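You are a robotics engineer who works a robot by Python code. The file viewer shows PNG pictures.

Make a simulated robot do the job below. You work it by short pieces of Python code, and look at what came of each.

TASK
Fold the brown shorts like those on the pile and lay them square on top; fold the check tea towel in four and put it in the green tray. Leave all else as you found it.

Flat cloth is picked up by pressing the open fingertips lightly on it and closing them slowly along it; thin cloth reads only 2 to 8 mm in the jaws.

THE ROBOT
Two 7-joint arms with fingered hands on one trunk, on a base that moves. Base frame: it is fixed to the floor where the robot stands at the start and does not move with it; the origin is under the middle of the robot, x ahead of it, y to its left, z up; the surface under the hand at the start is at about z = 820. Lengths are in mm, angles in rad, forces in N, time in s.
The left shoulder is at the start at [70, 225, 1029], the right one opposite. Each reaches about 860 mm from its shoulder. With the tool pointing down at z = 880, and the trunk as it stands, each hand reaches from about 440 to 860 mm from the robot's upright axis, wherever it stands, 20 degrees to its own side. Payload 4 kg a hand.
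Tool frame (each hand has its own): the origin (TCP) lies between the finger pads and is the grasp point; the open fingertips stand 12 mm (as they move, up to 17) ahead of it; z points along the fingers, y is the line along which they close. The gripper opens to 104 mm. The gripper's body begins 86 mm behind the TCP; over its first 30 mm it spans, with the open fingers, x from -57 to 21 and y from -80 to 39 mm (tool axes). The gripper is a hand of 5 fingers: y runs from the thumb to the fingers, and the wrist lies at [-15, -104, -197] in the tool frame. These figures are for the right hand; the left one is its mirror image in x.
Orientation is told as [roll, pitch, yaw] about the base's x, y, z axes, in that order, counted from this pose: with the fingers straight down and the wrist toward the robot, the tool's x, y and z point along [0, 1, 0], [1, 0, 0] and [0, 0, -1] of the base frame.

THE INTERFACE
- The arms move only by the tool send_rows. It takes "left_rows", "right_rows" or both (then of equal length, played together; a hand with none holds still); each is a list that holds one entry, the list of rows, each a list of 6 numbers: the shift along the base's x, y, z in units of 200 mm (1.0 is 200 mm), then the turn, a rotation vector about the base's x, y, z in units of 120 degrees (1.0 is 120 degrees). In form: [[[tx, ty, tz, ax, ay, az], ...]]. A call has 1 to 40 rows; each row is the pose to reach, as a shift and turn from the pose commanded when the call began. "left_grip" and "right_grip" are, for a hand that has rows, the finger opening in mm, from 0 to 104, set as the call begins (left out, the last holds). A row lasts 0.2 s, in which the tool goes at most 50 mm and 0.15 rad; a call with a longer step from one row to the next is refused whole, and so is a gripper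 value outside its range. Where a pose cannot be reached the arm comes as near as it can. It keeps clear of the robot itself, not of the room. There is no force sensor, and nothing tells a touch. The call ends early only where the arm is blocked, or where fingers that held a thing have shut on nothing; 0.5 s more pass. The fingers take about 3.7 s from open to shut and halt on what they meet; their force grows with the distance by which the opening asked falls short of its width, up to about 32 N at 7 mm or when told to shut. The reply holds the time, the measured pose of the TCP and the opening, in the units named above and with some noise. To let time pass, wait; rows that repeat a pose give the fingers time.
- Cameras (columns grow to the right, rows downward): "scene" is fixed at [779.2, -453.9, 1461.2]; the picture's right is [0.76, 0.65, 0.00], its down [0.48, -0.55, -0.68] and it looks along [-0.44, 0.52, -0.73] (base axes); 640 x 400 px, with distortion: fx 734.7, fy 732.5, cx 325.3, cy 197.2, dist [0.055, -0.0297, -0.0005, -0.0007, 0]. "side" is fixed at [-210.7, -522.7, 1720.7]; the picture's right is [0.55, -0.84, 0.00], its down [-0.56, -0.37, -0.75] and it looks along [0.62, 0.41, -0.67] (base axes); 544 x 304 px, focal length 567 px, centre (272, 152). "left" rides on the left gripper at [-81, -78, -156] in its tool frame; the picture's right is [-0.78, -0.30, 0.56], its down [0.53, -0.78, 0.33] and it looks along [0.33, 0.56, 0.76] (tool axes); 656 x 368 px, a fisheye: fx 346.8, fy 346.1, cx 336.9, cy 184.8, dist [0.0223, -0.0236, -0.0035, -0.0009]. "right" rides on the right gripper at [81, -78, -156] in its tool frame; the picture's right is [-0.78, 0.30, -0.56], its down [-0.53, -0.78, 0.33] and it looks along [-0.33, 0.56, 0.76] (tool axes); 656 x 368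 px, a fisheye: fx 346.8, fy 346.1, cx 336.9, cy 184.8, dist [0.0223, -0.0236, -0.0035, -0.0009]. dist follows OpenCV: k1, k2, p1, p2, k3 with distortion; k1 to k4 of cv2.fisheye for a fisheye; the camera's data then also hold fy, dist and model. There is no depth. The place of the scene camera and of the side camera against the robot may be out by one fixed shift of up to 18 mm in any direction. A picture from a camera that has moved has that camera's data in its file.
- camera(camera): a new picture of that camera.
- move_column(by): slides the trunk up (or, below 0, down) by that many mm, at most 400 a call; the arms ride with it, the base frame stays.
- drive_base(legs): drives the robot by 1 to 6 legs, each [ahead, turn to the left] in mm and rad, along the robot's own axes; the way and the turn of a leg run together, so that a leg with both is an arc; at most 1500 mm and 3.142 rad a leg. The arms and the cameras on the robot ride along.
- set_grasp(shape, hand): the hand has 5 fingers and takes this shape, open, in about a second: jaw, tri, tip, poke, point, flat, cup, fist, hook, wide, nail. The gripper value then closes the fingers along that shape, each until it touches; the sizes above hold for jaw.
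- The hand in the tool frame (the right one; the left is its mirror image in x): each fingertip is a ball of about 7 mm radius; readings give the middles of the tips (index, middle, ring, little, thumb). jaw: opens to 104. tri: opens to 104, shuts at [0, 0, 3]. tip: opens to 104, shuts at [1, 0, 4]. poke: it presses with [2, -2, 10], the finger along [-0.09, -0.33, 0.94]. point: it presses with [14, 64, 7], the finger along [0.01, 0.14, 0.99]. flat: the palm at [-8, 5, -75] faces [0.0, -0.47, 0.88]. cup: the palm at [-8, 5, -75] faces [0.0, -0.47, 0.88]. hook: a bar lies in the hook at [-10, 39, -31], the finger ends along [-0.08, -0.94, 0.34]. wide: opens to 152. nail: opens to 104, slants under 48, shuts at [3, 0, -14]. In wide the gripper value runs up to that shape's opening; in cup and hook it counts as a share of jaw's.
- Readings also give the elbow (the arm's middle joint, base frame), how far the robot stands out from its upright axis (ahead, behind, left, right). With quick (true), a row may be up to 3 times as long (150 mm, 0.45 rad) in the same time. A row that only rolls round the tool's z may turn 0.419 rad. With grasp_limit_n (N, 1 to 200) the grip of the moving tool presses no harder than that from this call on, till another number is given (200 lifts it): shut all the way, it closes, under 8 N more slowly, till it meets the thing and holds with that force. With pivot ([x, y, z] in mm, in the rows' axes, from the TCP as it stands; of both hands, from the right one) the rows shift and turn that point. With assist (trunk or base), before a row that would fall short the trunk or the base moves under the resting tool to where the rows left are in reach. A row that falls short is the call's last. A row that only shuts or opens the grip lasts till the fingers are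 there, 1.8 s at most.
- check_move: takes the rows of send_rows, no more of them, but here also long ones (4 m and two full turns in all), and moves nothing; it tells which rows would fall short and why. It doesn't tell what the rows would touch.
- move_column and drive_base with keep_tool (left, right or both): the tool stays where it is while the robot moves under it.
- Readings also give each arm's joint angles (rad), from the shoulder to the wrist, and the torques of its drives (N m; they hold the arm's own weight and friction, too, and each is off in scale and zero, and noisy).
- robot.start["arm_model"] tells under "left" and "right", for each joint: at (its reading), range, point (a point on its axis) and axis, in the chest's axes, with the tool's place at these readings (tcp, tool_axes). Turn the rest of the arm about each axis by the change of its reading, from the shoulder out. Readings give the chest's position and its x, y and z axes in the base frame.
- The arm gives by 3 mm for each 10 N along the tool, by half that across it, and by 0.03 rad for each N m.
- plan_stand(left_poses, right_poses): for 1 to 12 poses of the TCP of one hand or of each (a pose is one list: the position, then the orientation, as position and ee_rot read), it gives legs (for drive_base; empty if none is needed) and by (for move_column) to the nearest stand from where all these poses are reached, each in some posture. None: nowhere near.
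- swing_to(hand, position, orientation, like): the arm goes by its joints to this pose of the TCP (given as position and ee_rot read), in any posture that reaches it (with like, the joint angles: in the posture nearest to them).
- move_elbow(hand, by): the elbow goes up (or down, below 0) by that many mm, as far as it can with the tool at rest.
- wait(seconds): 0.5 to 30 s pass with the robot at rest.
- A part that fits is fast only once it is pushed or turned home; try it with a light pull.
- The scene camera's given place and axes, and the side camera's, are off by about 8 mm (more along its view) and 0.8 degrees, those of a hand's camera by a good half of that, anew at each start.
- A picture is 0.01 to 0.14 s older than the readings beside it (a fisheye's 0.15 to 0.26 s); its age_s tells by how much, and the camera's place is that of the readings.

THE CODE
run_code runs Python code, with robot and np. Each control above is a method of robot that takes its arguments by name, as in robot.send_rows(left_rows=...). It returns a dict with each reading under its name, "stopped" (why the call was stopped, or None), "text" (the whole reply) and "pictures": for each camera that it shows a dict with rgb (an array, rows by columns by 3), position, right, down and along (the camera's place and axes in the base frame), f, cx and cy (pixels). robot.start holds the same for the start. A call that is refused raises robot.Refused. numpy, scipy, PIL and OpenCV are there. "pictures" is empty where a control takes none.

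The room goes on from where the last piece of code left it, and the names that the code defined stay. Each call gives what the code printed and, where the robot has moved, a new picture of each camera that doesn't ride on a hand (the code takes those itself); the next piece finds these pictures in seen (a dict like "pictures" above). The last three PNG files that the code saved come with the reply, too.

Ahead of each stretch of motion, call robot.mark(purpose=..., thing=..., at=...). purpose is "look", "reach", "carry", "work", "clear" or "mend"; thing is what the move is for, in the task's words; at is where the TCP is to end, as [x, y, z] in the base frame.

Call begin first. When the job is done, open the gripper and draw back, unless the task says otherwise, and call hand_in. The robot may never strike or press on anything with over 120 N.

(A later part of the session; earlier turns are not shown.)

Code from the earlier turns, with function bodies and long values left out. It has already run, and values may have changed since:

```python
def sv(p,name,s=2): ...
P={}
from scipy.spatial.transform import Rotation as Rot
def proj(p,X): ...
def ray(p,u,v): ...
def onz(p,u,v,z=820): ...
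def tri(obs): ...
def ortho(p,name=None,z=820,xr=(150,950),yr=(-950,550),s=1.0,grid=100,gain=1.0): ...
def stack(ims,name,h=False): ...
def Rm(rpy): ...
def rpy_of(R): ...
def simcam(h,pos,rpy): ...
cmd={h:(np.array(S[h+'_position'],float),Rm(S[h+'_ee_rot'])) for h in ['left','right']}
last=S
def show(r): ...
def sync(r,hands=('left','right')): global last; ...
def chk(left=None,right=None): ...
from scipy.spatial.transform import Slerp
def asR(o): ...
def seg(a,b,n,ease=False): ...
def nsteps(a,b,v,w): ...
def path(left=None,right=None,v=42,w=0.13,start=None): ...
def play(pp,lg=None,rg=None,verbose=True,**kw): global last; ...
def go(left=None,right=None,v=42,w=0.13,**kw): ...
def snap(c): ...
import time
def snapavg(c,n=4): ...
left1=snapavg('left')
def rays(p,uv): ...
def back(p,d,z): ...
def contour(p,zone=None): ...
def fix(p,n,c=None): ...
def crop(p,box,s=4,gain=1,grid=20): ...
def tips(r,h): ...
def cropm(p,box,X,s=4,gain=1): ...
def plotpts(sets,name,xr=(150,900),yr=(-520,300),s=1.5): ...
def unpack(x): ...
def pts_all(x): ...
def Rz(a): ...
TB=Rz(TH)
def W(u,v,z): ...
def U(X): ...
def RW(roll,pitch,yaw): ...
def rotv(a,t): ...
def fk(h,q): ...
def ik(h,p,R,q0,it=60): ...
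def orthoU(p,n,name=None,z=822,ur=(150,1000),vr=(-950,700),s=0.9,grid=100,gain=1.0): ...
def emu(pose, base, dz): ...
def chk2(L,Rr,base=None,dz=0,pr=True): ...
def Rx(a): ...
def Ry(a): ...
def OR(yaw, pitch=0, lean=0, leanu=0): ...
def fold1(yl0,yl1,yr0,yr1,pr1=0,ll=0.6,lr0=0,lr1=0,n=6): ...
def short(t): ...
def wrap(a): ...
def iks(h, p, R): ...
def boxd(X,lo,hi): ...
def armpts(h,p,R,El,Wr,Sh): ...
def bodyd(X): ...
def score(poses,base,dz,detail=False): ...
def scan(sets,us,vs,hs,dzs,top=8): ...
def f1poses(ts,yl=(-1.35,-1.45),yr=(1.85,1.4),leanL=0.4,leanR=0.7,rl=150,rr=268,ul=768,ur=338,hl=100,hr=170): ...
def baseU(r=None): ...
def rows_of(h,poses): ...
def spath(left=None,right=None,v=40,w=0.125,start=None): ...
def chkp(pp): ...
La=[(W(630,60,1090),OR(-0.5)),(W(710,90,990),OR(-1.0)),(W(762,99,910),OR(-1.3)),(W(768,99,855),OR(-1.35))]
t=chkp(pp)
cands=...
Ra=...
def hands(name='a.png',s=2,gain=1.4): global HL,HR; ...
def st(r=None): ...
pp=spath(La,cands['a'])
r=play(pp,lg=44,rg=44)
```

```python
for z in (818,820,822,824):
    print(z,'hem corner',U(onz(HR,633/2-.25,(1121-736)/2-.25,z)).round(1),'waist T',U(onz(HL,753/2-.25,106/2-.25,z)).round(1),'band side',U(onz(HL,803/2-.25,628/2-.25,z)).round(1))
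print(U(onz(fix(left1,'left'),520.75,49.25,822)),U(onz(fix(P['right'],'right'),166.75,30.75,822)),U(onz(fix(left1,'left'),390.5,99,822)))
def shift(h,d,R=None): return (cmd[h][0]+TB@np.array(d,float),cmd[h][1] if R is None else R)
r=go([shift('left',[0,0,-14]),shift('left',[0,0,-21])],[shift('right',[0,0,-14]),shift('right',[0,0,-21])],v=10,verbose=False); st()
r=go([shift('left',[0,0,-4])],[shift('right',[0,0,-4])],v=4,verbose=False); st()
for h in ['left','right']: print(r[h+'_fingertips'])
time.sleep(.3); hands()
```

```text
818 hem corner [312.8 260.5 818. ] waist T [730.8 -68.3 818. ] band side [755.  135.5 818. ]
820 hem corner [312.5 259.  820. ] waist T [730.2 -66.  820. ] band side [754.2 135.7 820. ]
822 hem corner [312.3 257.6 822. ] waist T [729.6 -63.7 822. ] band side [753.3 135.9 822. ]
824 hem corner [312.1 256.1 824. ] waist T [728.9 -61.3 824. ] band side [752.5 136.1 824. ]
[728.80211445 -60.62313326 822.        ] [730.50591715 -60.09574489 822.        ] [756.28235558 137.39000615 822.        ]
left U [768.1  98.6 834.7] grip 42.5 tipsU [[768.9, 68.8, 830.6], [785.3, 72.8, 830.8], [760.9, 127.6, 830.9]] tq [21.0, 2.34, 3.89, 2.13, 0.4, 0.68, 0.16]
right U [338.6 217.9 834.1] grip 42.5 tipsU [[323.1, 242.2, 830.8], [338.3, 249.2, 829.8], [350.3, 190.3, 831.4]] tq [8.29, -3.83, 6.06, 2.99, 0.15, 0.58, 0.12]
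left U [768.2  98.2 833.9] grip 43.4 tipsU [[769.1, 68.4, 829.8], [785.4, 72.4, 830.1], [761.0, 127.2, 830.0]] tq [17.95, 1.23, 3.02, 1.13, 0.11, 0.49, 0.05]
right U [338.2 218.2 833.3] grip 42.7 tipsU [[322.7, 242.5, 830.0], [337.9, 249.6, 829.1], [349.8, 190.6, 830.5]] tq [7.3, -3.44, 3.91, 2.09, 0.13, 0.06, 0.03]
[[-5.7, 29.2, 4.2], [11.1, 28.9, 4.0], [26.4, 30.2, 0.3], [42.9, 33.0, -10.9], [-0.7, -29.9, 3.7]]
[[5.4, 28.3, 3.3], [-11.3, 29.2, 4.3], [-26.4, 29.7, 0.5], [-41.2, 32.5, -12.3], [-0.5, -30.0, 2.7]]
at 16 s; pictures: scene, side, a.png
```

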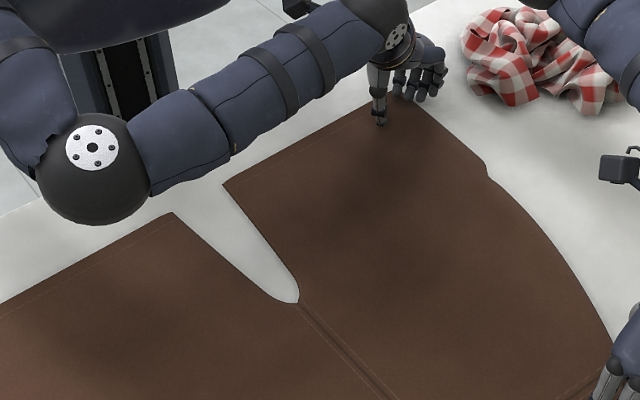

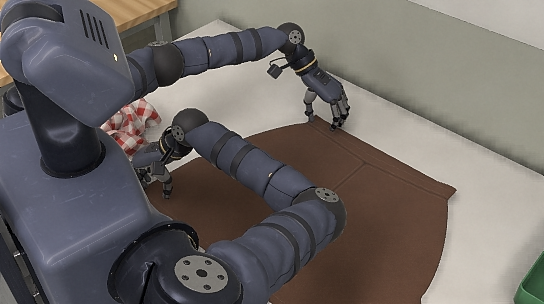

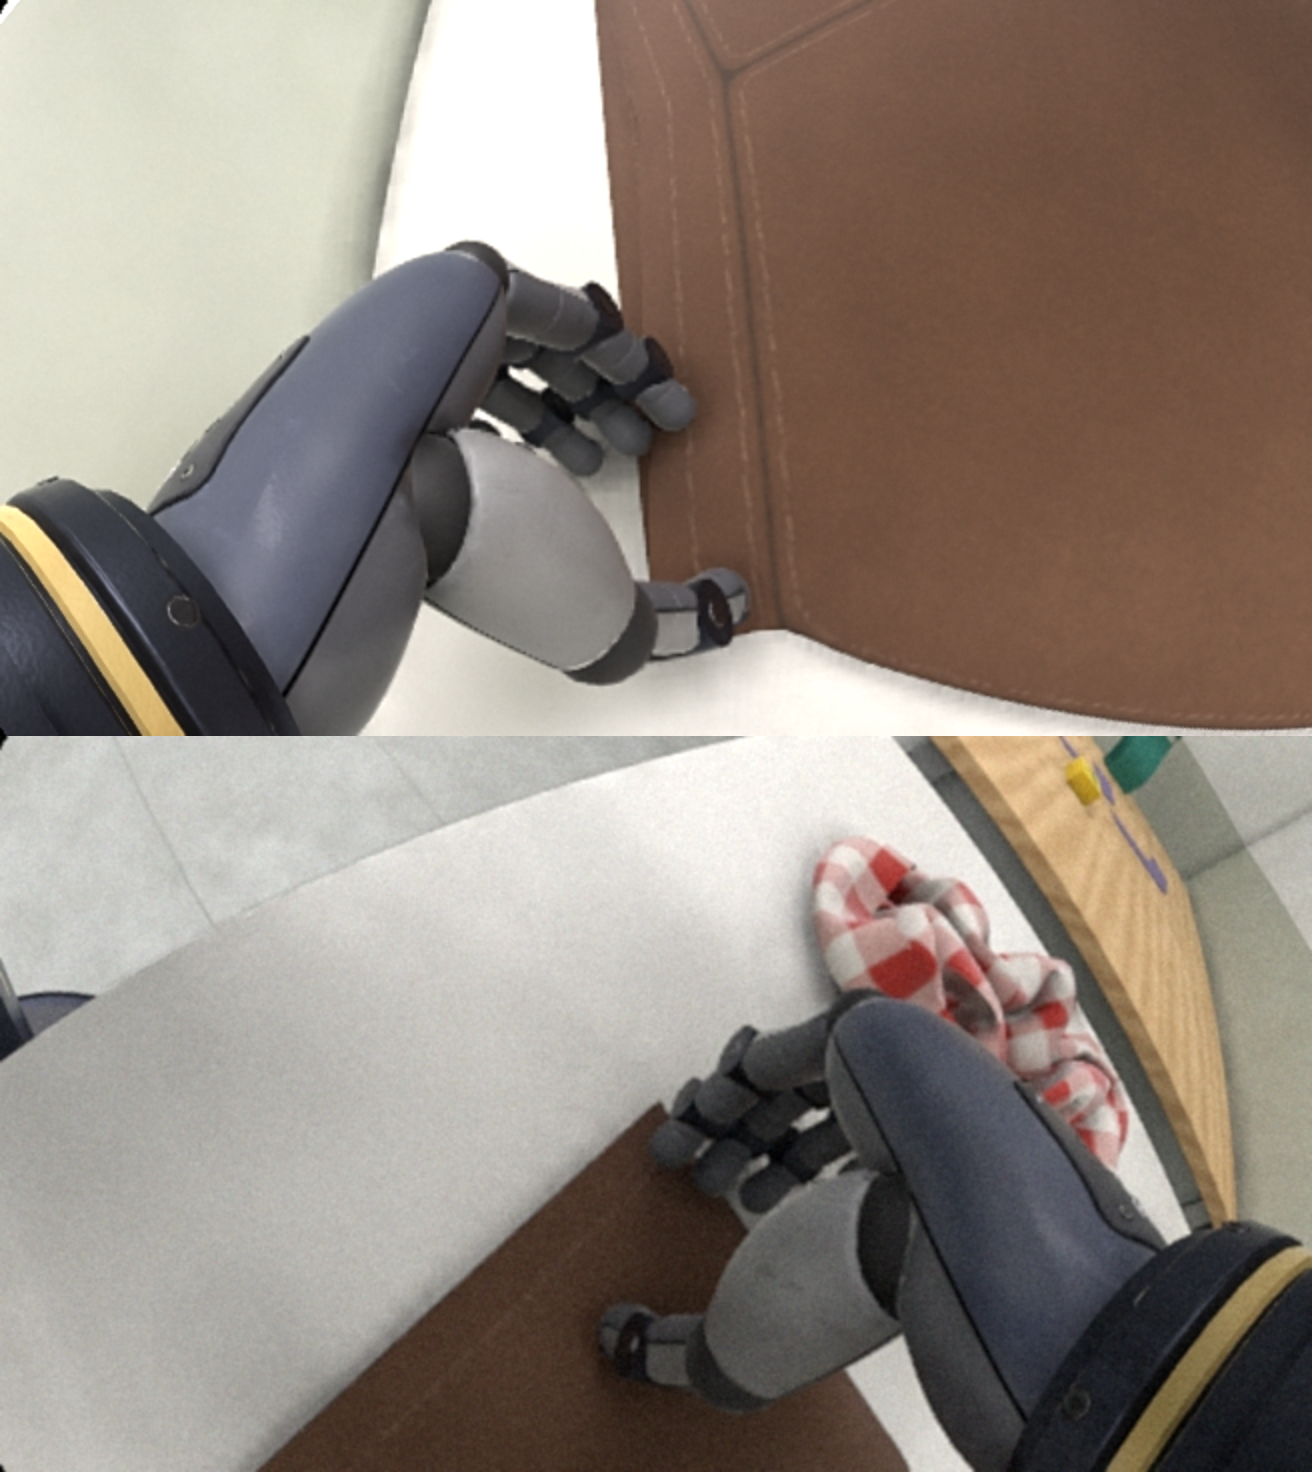

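```python
def ydir(h): return cmd[h][1][:,1].copy()
def pinch(sl=None,sr=None,n=8,hold=3,dz=0,**kw):
    # sl/sr: shift along tool y while closing (+: the finger side stays put, -: the thumb side stays put)
    pp={}
    for h,s in (('left',sl),('right',sr)):
        if s is None: continue
        y=ydir(h); y[2]=0; y/=np.linalg.norm(y)
        e=(cmd[h][0]+y*s+np.array([0,0,dz]),cmd[h][1]); pp[h]=seg(cmd[h],e,n)+[e]*hold
    return play(pp,lg=0 if sl is not None else None,rg=0 if sr is not None else None,verbose=False,**kw)
robot.mark(purpose='work',thing='brown shorts, fold left leg over right',at=list(map(float,W(345,-318,838))))
r=pinch(19,-19); st()
r=go([shift('left',[0,-5,25])],[shift('right',[0,-5,30])],v=10,verbose=False); st()
time.sleep(.3); hands()
```

```text
left U [771.7  79.8 834.2] grip 0.0 tipsU [[766.6, 76.4, 830.3], [779.0, 79.8, 831.6], [767.1, 92.4, 831.0]] tq [19.22, 0.94, 2.33, 0.97, 0.07, 0.69, 0.03]
right U [344.6 200.6 834.3] grip 0.0 tipsU [[338.0, 200.1, 830.7], [356.5, 208.8, 829.8], [348.9, 191.2, 831.3]] tq [6.94, -2.61, 3.4, 2.15, 0.18, 0.09, 0.02]
left U [771.8  75.3 855.4] grip 0.0 tipsU [[767.1, 70.9, 851.8], [782.2, 76.9, 852.1], [767.2, 87.9, 852.2]] tq [23.63, 1.07, 4.9, 1.59, 0.46, 1.01, 0.1]
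right U [345.4 195.1 859.8] grip 0.0 tipsU [[338.4, 196.3, 856.2], [356.2, 201.5, 856.3], [348.8, 187.6, 856.3]] tq [8.54, -3.98, 6.57, 3.33, 0.39, 0.65, 0.05]
at 20 s; pictures: scene, side, a.png
```

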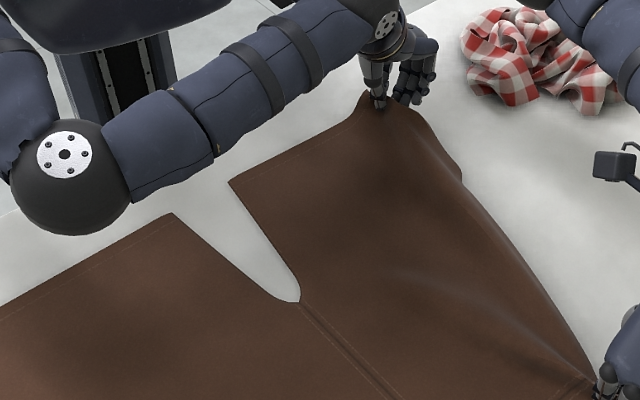

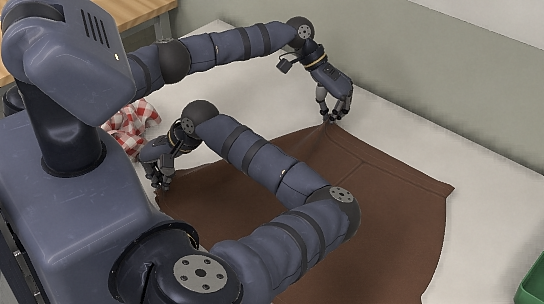

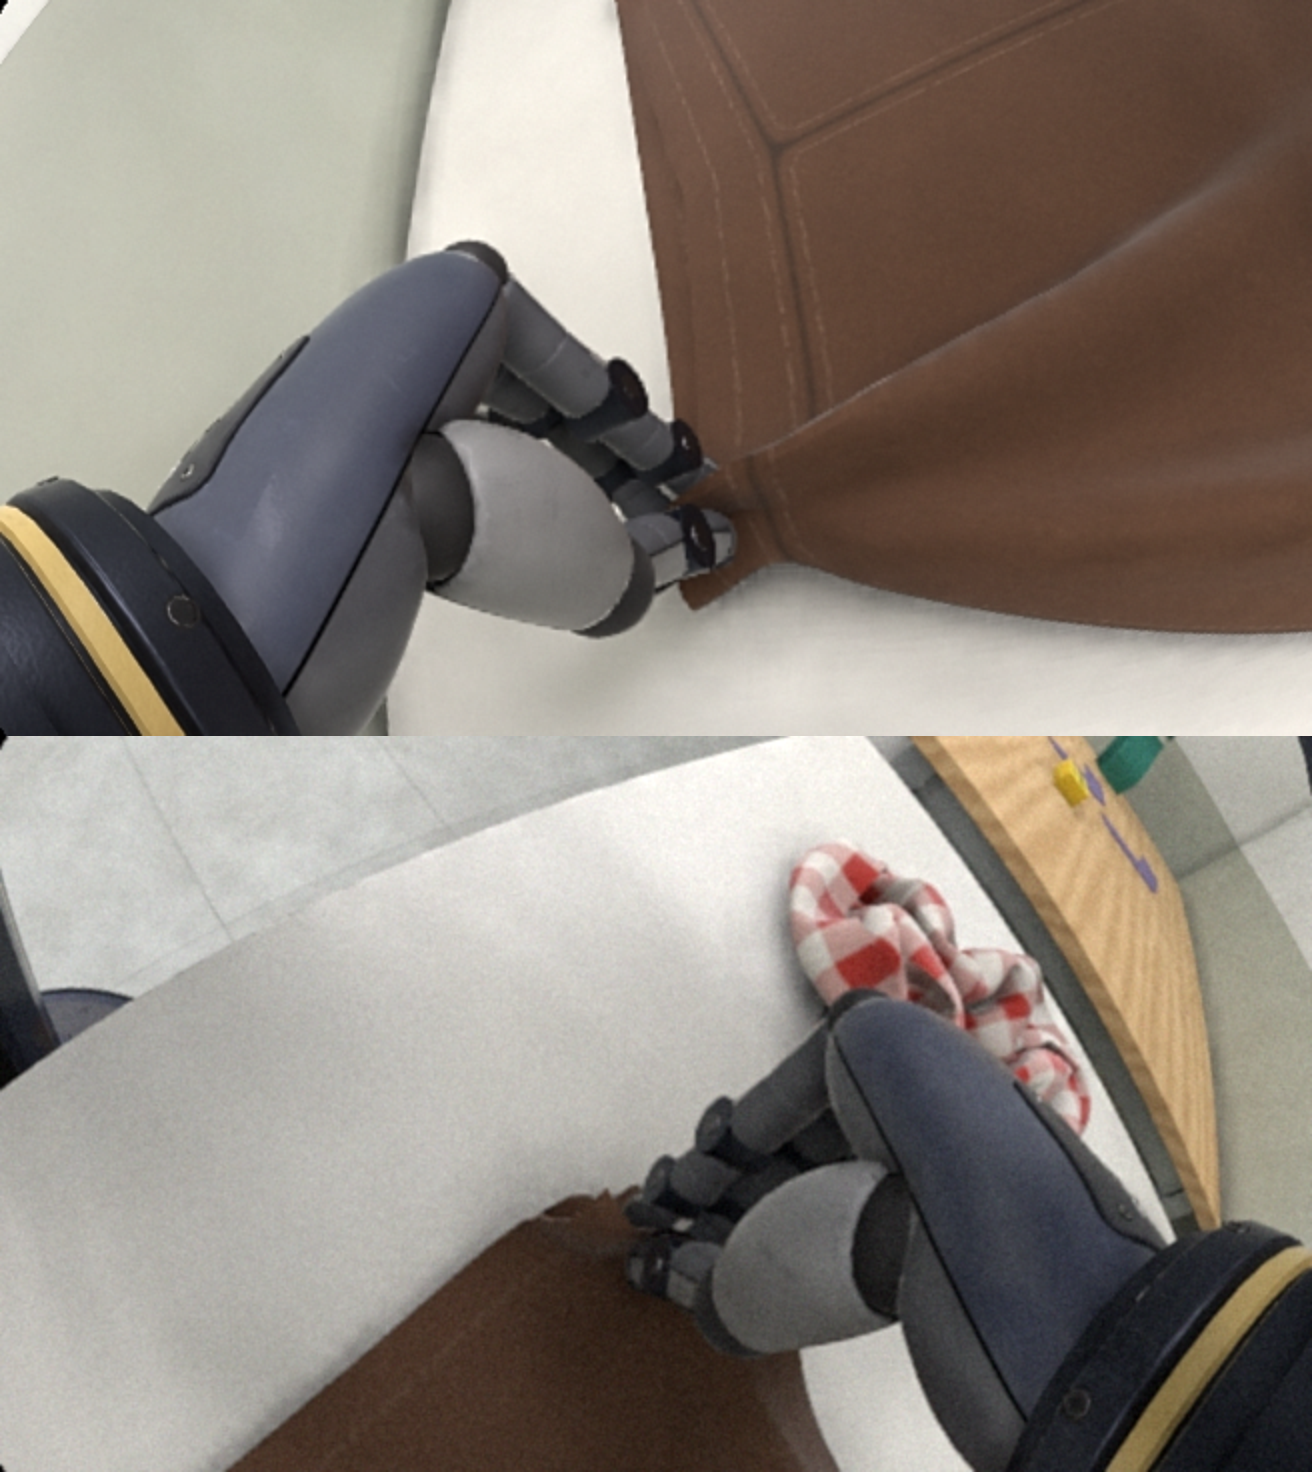

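```python
def look(name='o.png',ur=(180,980),vr=(-500,500),s=0.9,z=823):
    global SD,SC
    SD=fix(snap('side'),'side'); SC=fix(snap('scene'),'scene')
    stack([orthoU(SD,'side',z=z,ur=ur,vr=vr,s=s),orthoU(SC,'scene',z=z,ur=ur,vr=vr,s=s)],name,True)
FP=dict(yr=(1.95,1.35),rl=137,rr=257,ul=772,ur=346,hl=100,hr=175)
L,Rr=f1poses([0.12,0.2,0.3,0.4,0.45],**FP)
pp=spath(L,Rr,v=28); t=chkp(pp); print(len(pp['left']),t)
if t.startswith('every'):
    r=play(pp); st()
    time.sleep(.3); hands(s=1); look()
    L2,R2=f1poses([0.45,0.6,0.8,1],**FP)
    SS=[dict(left=l,right=r_) for l,r_ in zip(L2,R2)]
    print(scan(SS,[55,75,95,115],[-30,-15,3],[-0.15,-0.3,-0.4,-0.5,-0.6,-0.7,-0.8],[110],12))
```

```text
10 every row is in reach
left [753.4, -171.5, 930.9] [0.023, 0.103, -1.564] grip 0.0 q [1.508, 0.086, -1.292, 0.457, 1.716, -1.285, -0.949] elb [508.0, 89.0, 1124.0]
right [337.2, -80.0, 1004.7] [-0.021, -0.181, 1.511] grip 0.0 q [1.354, 0.641, -1.189, 2.323, 1.742, -1.054, -0.195] elb [252.0, -502.0, 1087.0]
t 23.4 stopped None base [55.1, -6.9, -0.323] chest [55.4, -8.4, 1139.1]
left U [771.6 -40.8 930.9] grip 0.0 tipsU [[766.8, -44.5, 926.9], [782.2, -39.2, 927.8], [767.2, -27.4, 928.3]] tq [24.34, -0.25, 3.06, 1.86, 0.24, 0.95, 0.13]
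right U [ 345.9  -21.4 1004.7] grip 0.0 tipsU [[339.4, -17.8, 1001.7], [357.9, -17.6, 1001.9], [347.2, -29.0, 1000.6]] tq [8.16, -0.06, 5.57, 0.32, 0.3, 0.76, 0.06]
[(17, 115, 3, -0.4, 110), (17, 115, 3, -0.5, 110), (17, 115, 3, -0.6, 110), (17, 115, 3, -0.7, 110), (17, 115, 3, -0.8, 110), (17, 115, -15, -0.4, 110), (17, 115, -15, -0.5, 110), (17, 115, -15, -0.6, 110), (17, 115, -15, -0.7, 110), (17, 115, -30, -0.6, 110), (17, 95, 3, -0.5, 110), (17, 95, 3, -0.6, 110)]
at 24 s; pictures: scene, side, a.png, o.png
```

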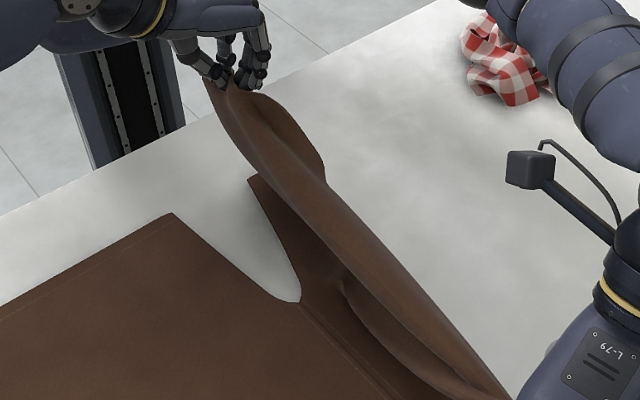

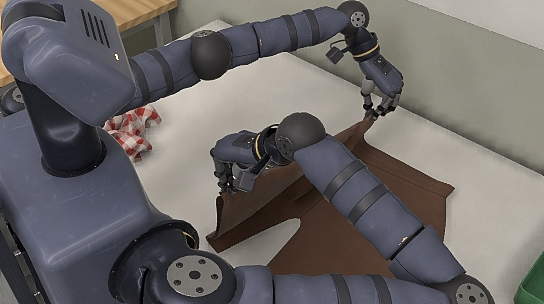

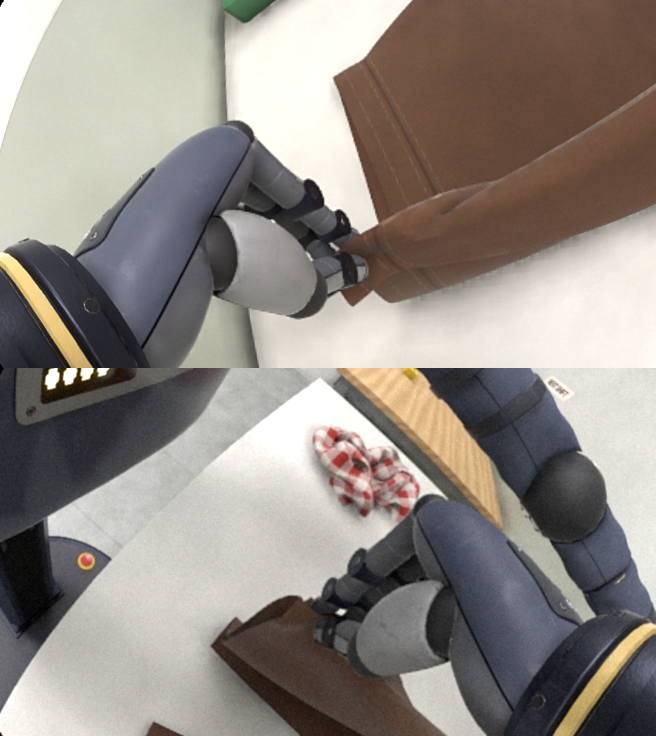

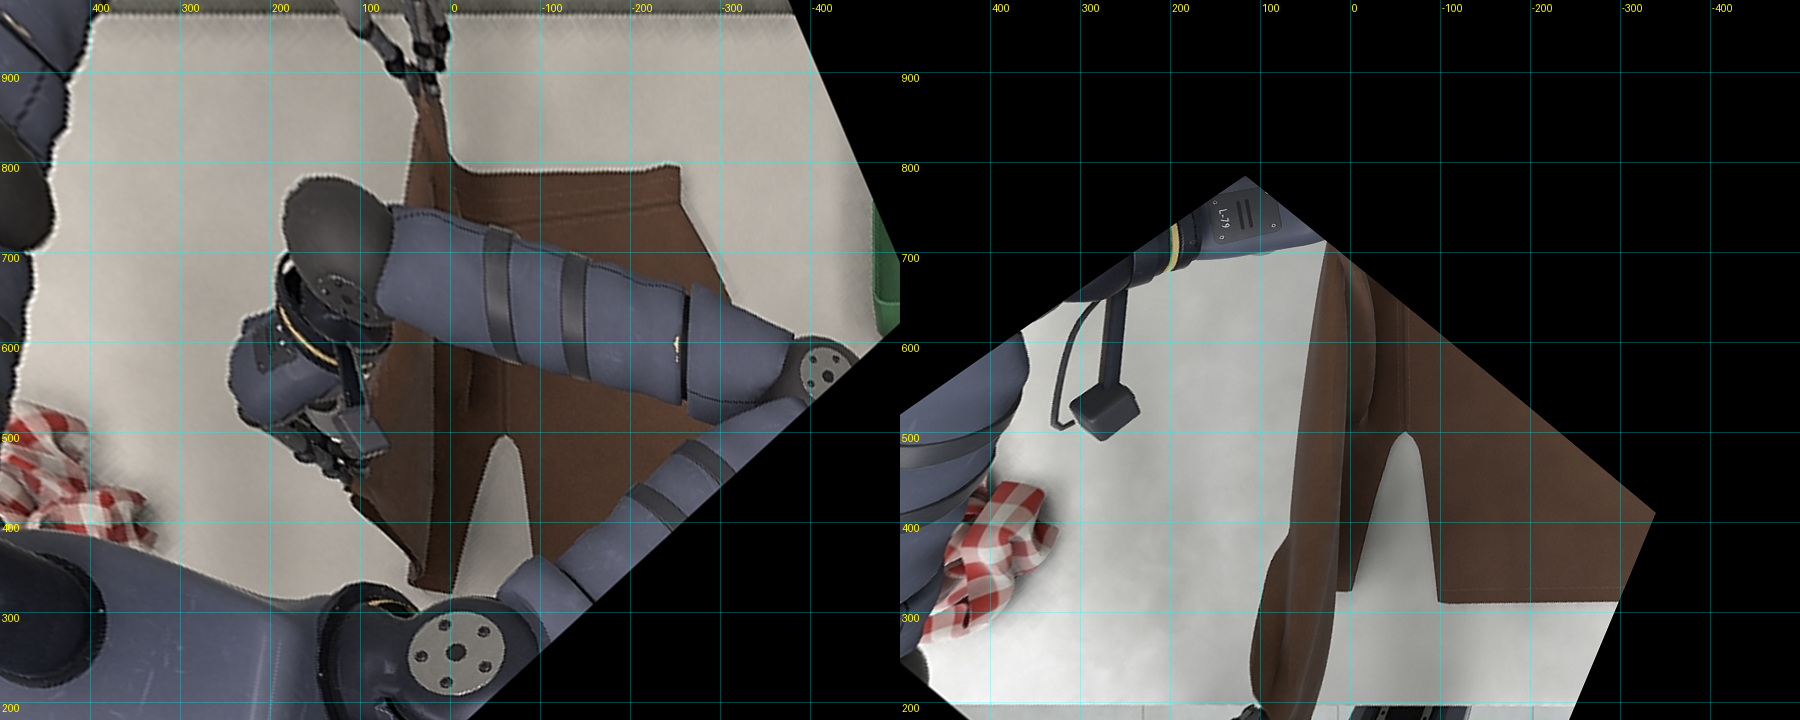

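```python
r=robot.drive_base(legs=[[50,-0.42]],keep_tool='both'); sync(r); show(r); st(); print(baseU())
FP2=dict(FP,rl=139,rr=259)
L,Rr=f1poses([0.55,0.65,0.75,0.85,0.93,1],**FP2)
L[-1]=(L[-1][0]+[0,0,8],L[-1][1]); Rr[-1]=(Rr[-1][0]+[0,0,8],Rr[-1][1])
pp=spath(L,Rr,v=25); t=chkp(pp); print(len(pp['left']),t)
```

```text
left [752.0, -173.3, 931.0] [0.017, 0.103, -1.573] grip 0.0 q [1.401, 1.093, -1.332, 1.504, 1.712, -1.157, -0.478] elb [616.0, 183.0, 1114.0]
right [336.5, -80.6, 1004.8] [-0.023, -0.185, 1.51] grip 0.0 q [1.395, 0.157, -1.288, 2.135, 1.785, -1.077, -0.328] elb [216.0, -490.0, 1086.0]
t 28.6 stopped None base [97.2, -36.2, -0.74] chest [97.7, -33.1, 1138.2]
left U [770.5 -42.8 931. ] grip 0.0 tipsU [[765.6, -46.5, 927.0], [781.1, -41.4, 927.8], [766.2, -29.4, 928.4]] tq [16.58, 2.58, 6.86, 0.25, 0.12, 1.0, 0.13]
right U [ 345.3  -22.1 1004.8] grip 0.0 tipsU [[338.9, -18.5, 1001.8], [357.3, -18.3, 1002.0], [346.6, -29.7, 1000.6]] tq [8.66, -1.49, 6.25, 0.34, 0.36, 0.83, -0.01]
(np.float64(101.9), np.float64(-19.1), np.float64(-0.569))
15 every row is in reach
at 29 s; pictures: scene, side
```

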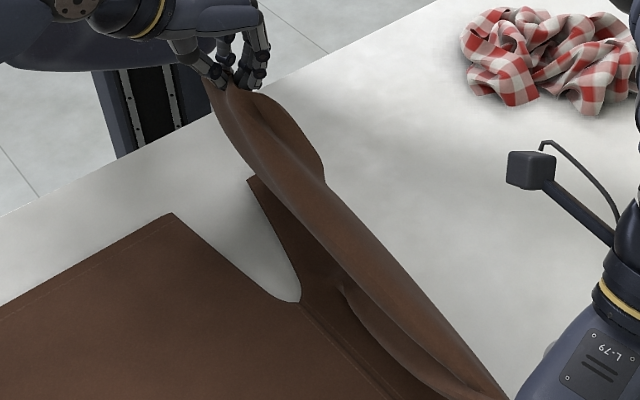

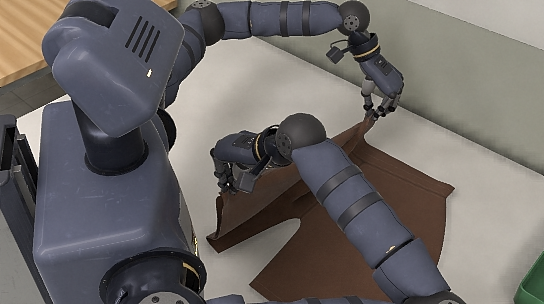

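```python
L,Rr=f1poses([0.55,0.65,0.75,0.85,0.93,1],**FP2)
L[-1]=(W(772,-197,843),L[-1][1]); Rr[-1]=(W(346,-317,848),Rr[-1][1])
r=play(spath(L,Rr,v=28)); st()
time.sleep(.3); hands(); look()
```

```text
left [725.4, -327.2, 843.8] [0.047, 0.393, -1.609] grip 0.0 q [1.414, 0.459, -1.494, 0.951, 1.515, -1.246, -0.415] elb [610.0, -22.0, 1092.0]
right [287.3, -372.3, 848.4] [0.175, -0.684, 1.122] grip 0.0 q [0.677, 0.894, -0.979, 1.669, 2.4, -1.344, -1.489] elb [-60.0, -528.0, 974.0]
t 32.3 stopped None base [97.2, -36.2, -0.739] chest [97.2, -33.8, 1138.2]
left U [ 770.5 -199.   843.8] grip 0.0 tipsU [[765.4, -201.1, 839.0], [781.6, -196.2, 840.9], [766.0, -186.5, 846.1]] tq [22.58, 3.24, 3.97, -0.52, -1.1, 0.6, -0.08]
right U [ 346.5 -318.   848.4] grip 0.0 tipsU [[341.3, -311.9, 848.8], [359.4, -313.4, 846.1], [345.1, -322.5, 841.0]] tq [6.82, 4.95, 4.03, 3.45, 0.44, -1.21, 0.35]
at 32 s; pictures: scene, side, a.png, o.png
```

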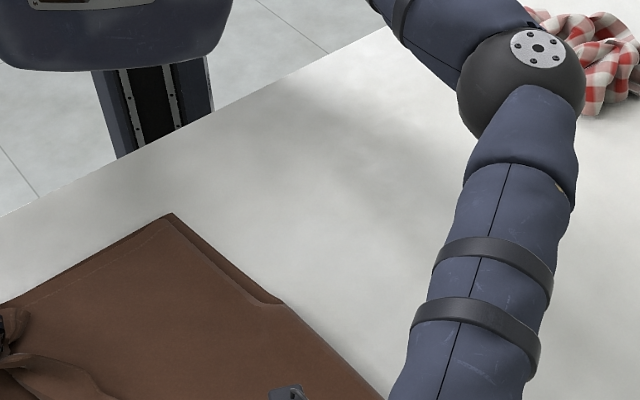

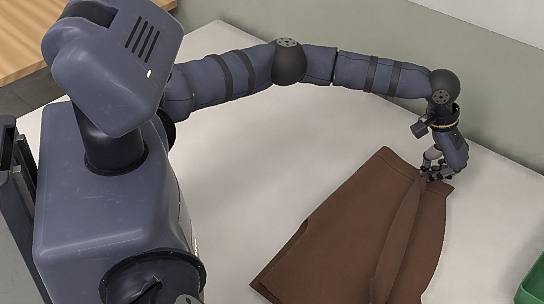

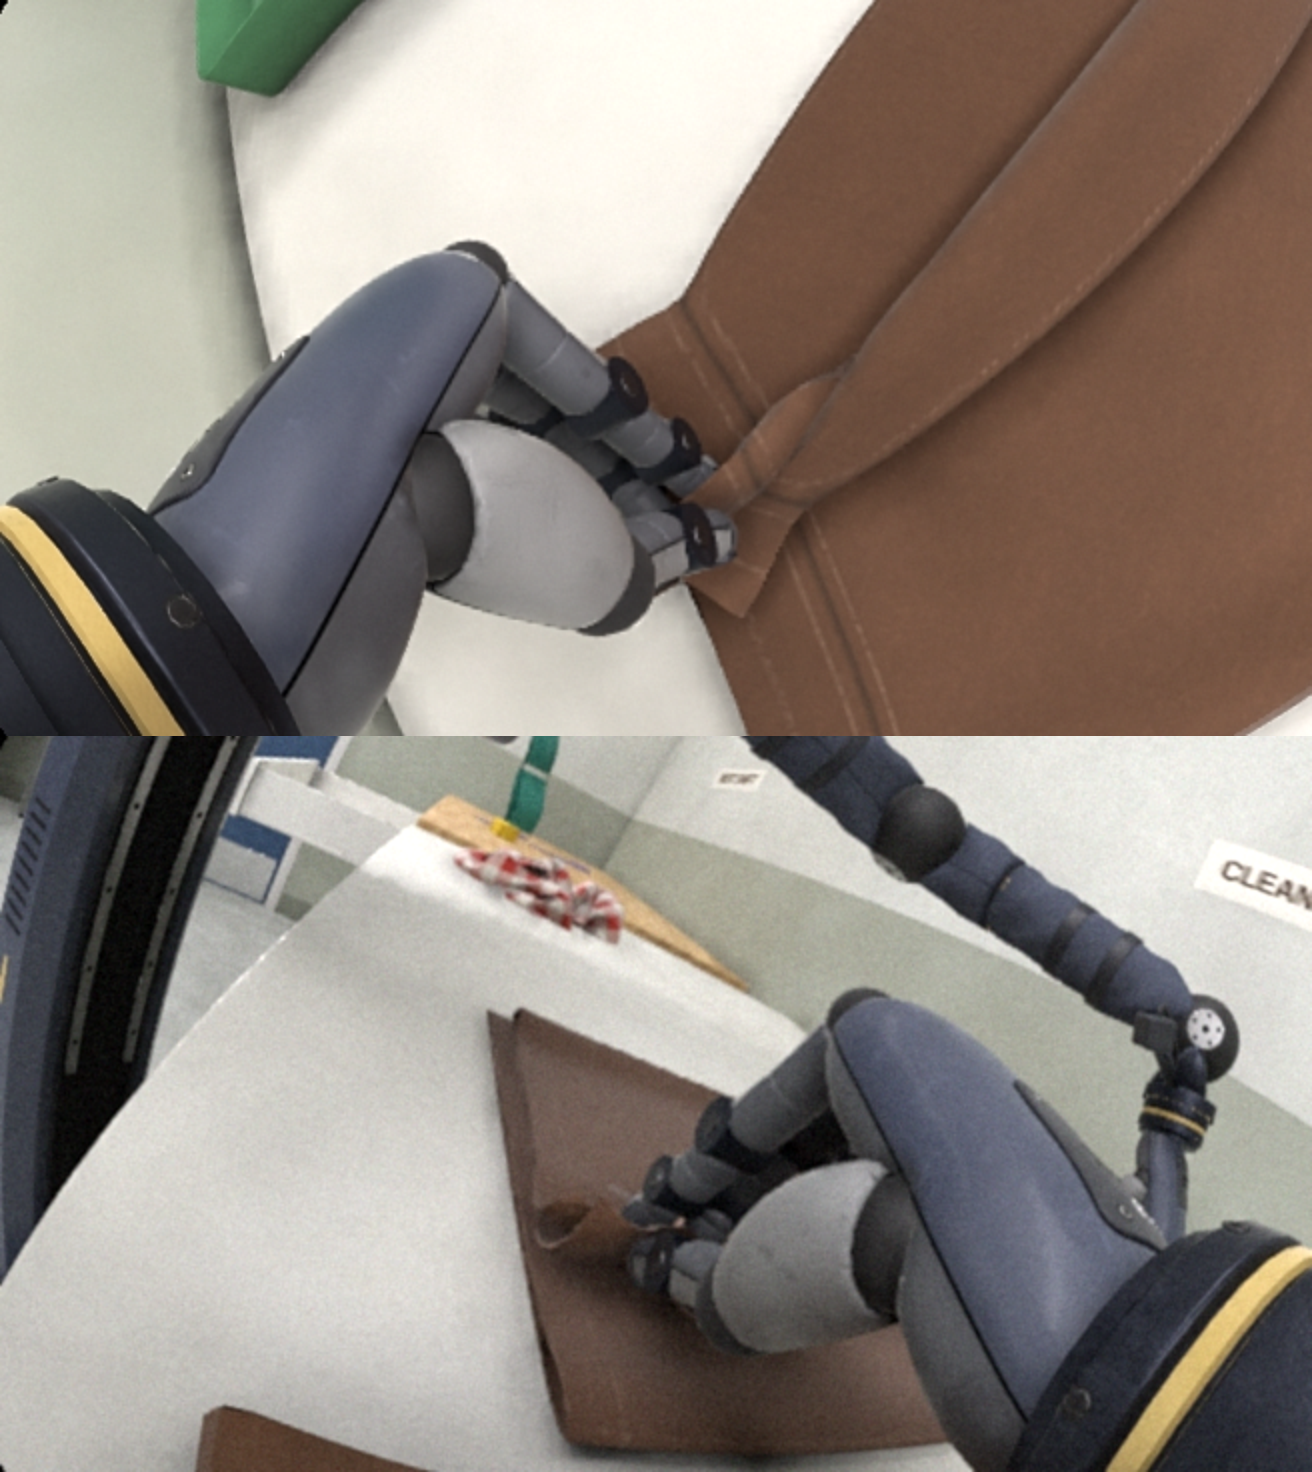

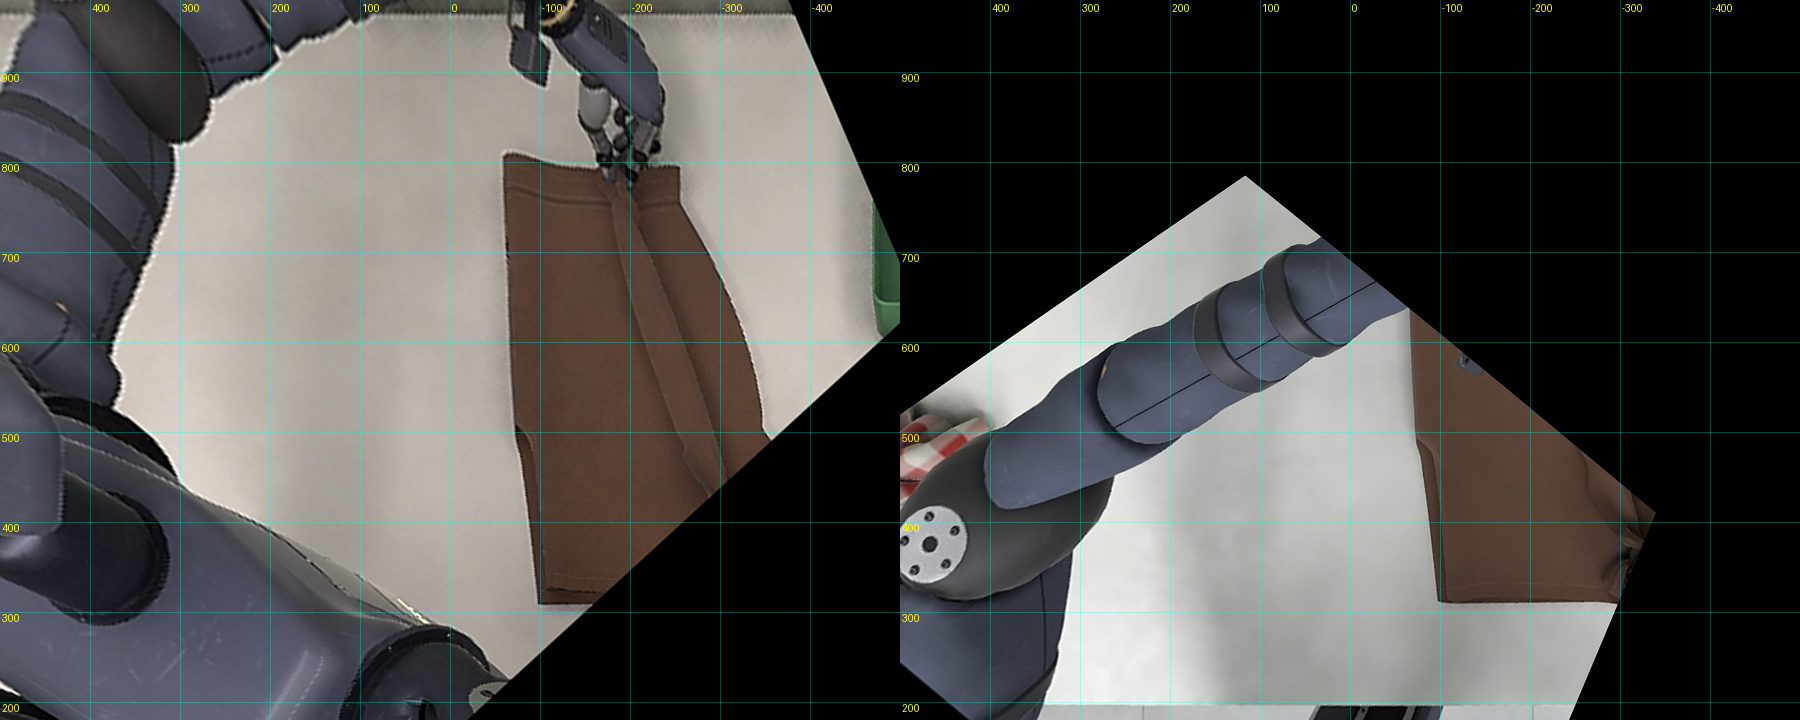

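```python
robot.mark(purpose='clear',thing='brown shorts',at=list(map(float,W(342,-370,900))))
pp={h:seg(cmd[h],shift(h,[0,-6,5]),6) for h in ['left','right']}
r=play(pp,lg=34,rg=34,verbose=False); st()
time.sleep(.3); hands(); look()
```

```text
left U [ 772.2 -202.5  848.2] grip 27.6 tipsU [[768.5, -219.6, 838.2], [785.9, -218.5, 837.7], [768.0, -188.6, 853.4]] tq [23.03, 0.82, 5.12, 0.05, 0.13, 0.6, 0.07]
right U [ 346.3 -322.9  852.9] grip 36.0 tipsU [[345.4, -300.7, 866.3], [361.7, -304.3, 863.6], [341.3, -339.3, 835.1]] tq [8.18, 4.07, 5.34, 3.79, 0.8, -0.13, 0.0]
at 35 s; pictures: scene, side, a.png, o.png
```

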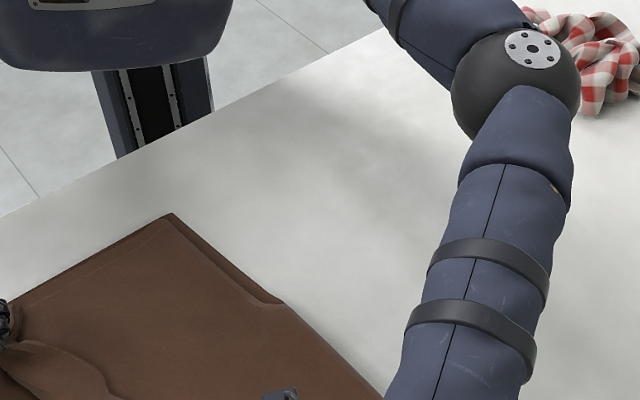

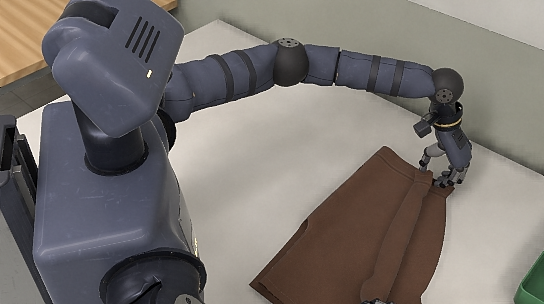

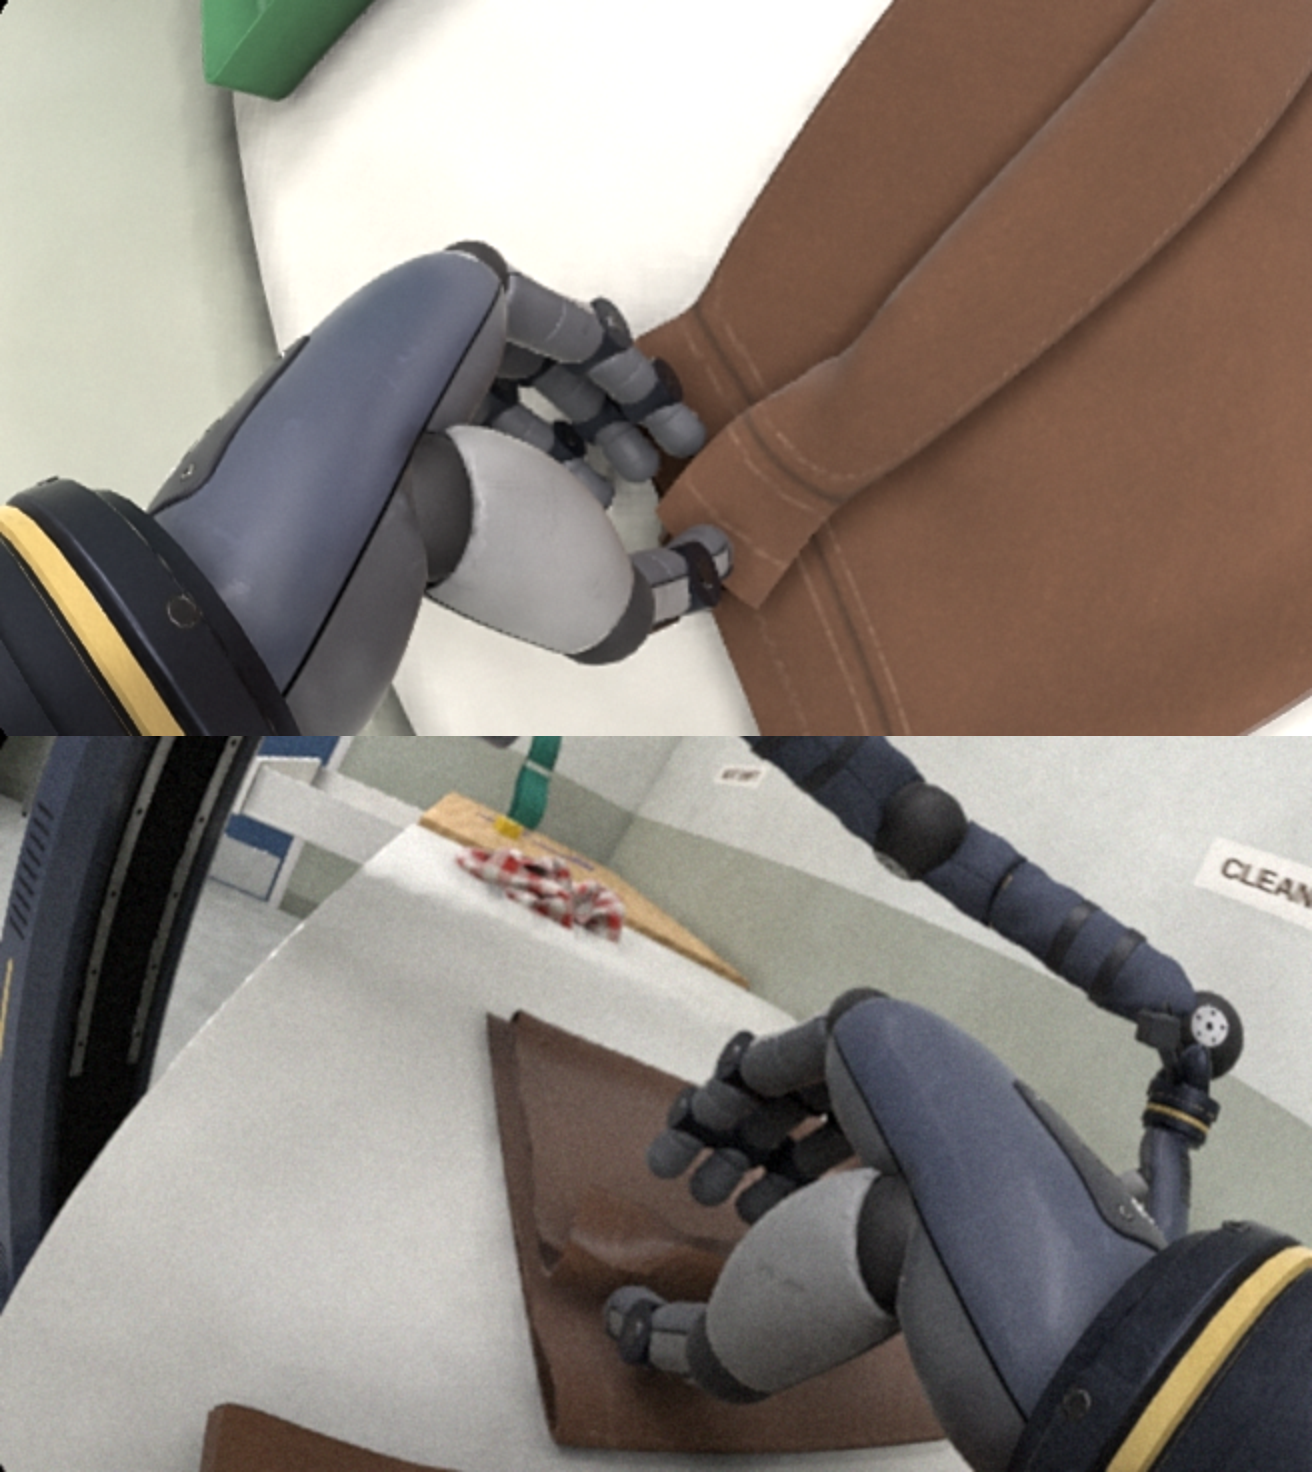

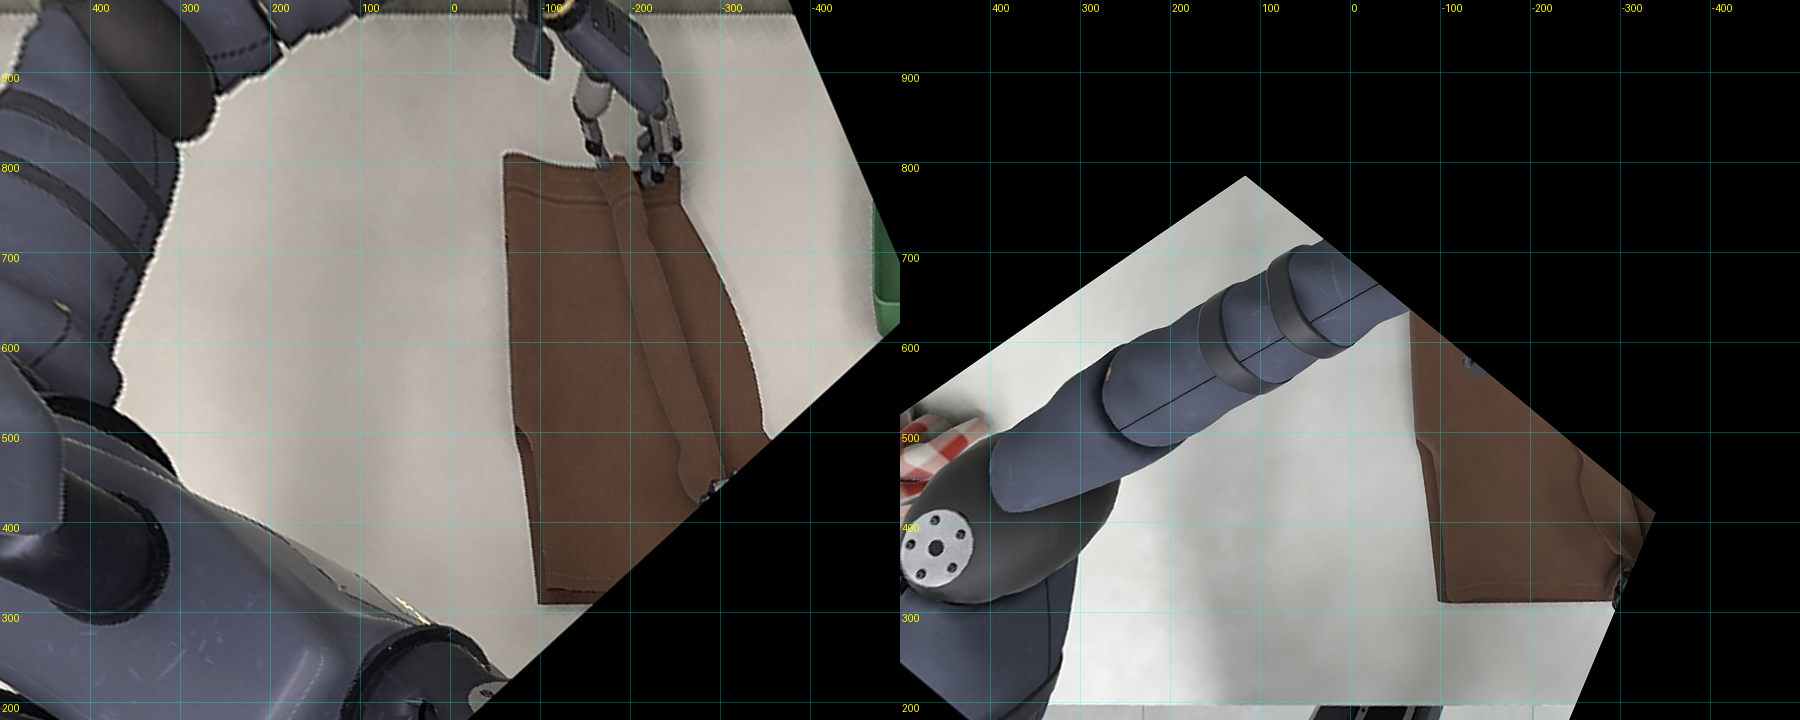

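```python
HL=fix(snapavg('left'),'left'); HR=fix(snapavg('right'),'right'); SD=fix(snapavg('side'),'side'); SC=fix(snapavg('scene'),'scene')
kw=dict(z=830,ur=(280,840),vr=(-420,-40),s=1.6,grid=50,gain=1.7)
stack([orthoU(HL,'left',**kw),orthoU(SD,'side',**kw),orthoU(HR,'right',**kw)],'a.png',True)
stack([crop(HR,(230,180,430,368),5,2.2),crop(SC,(0,270,130,400),6,2)],'b.png',True)
```

```text
at 35 s; pictures: a.png, b.png
```

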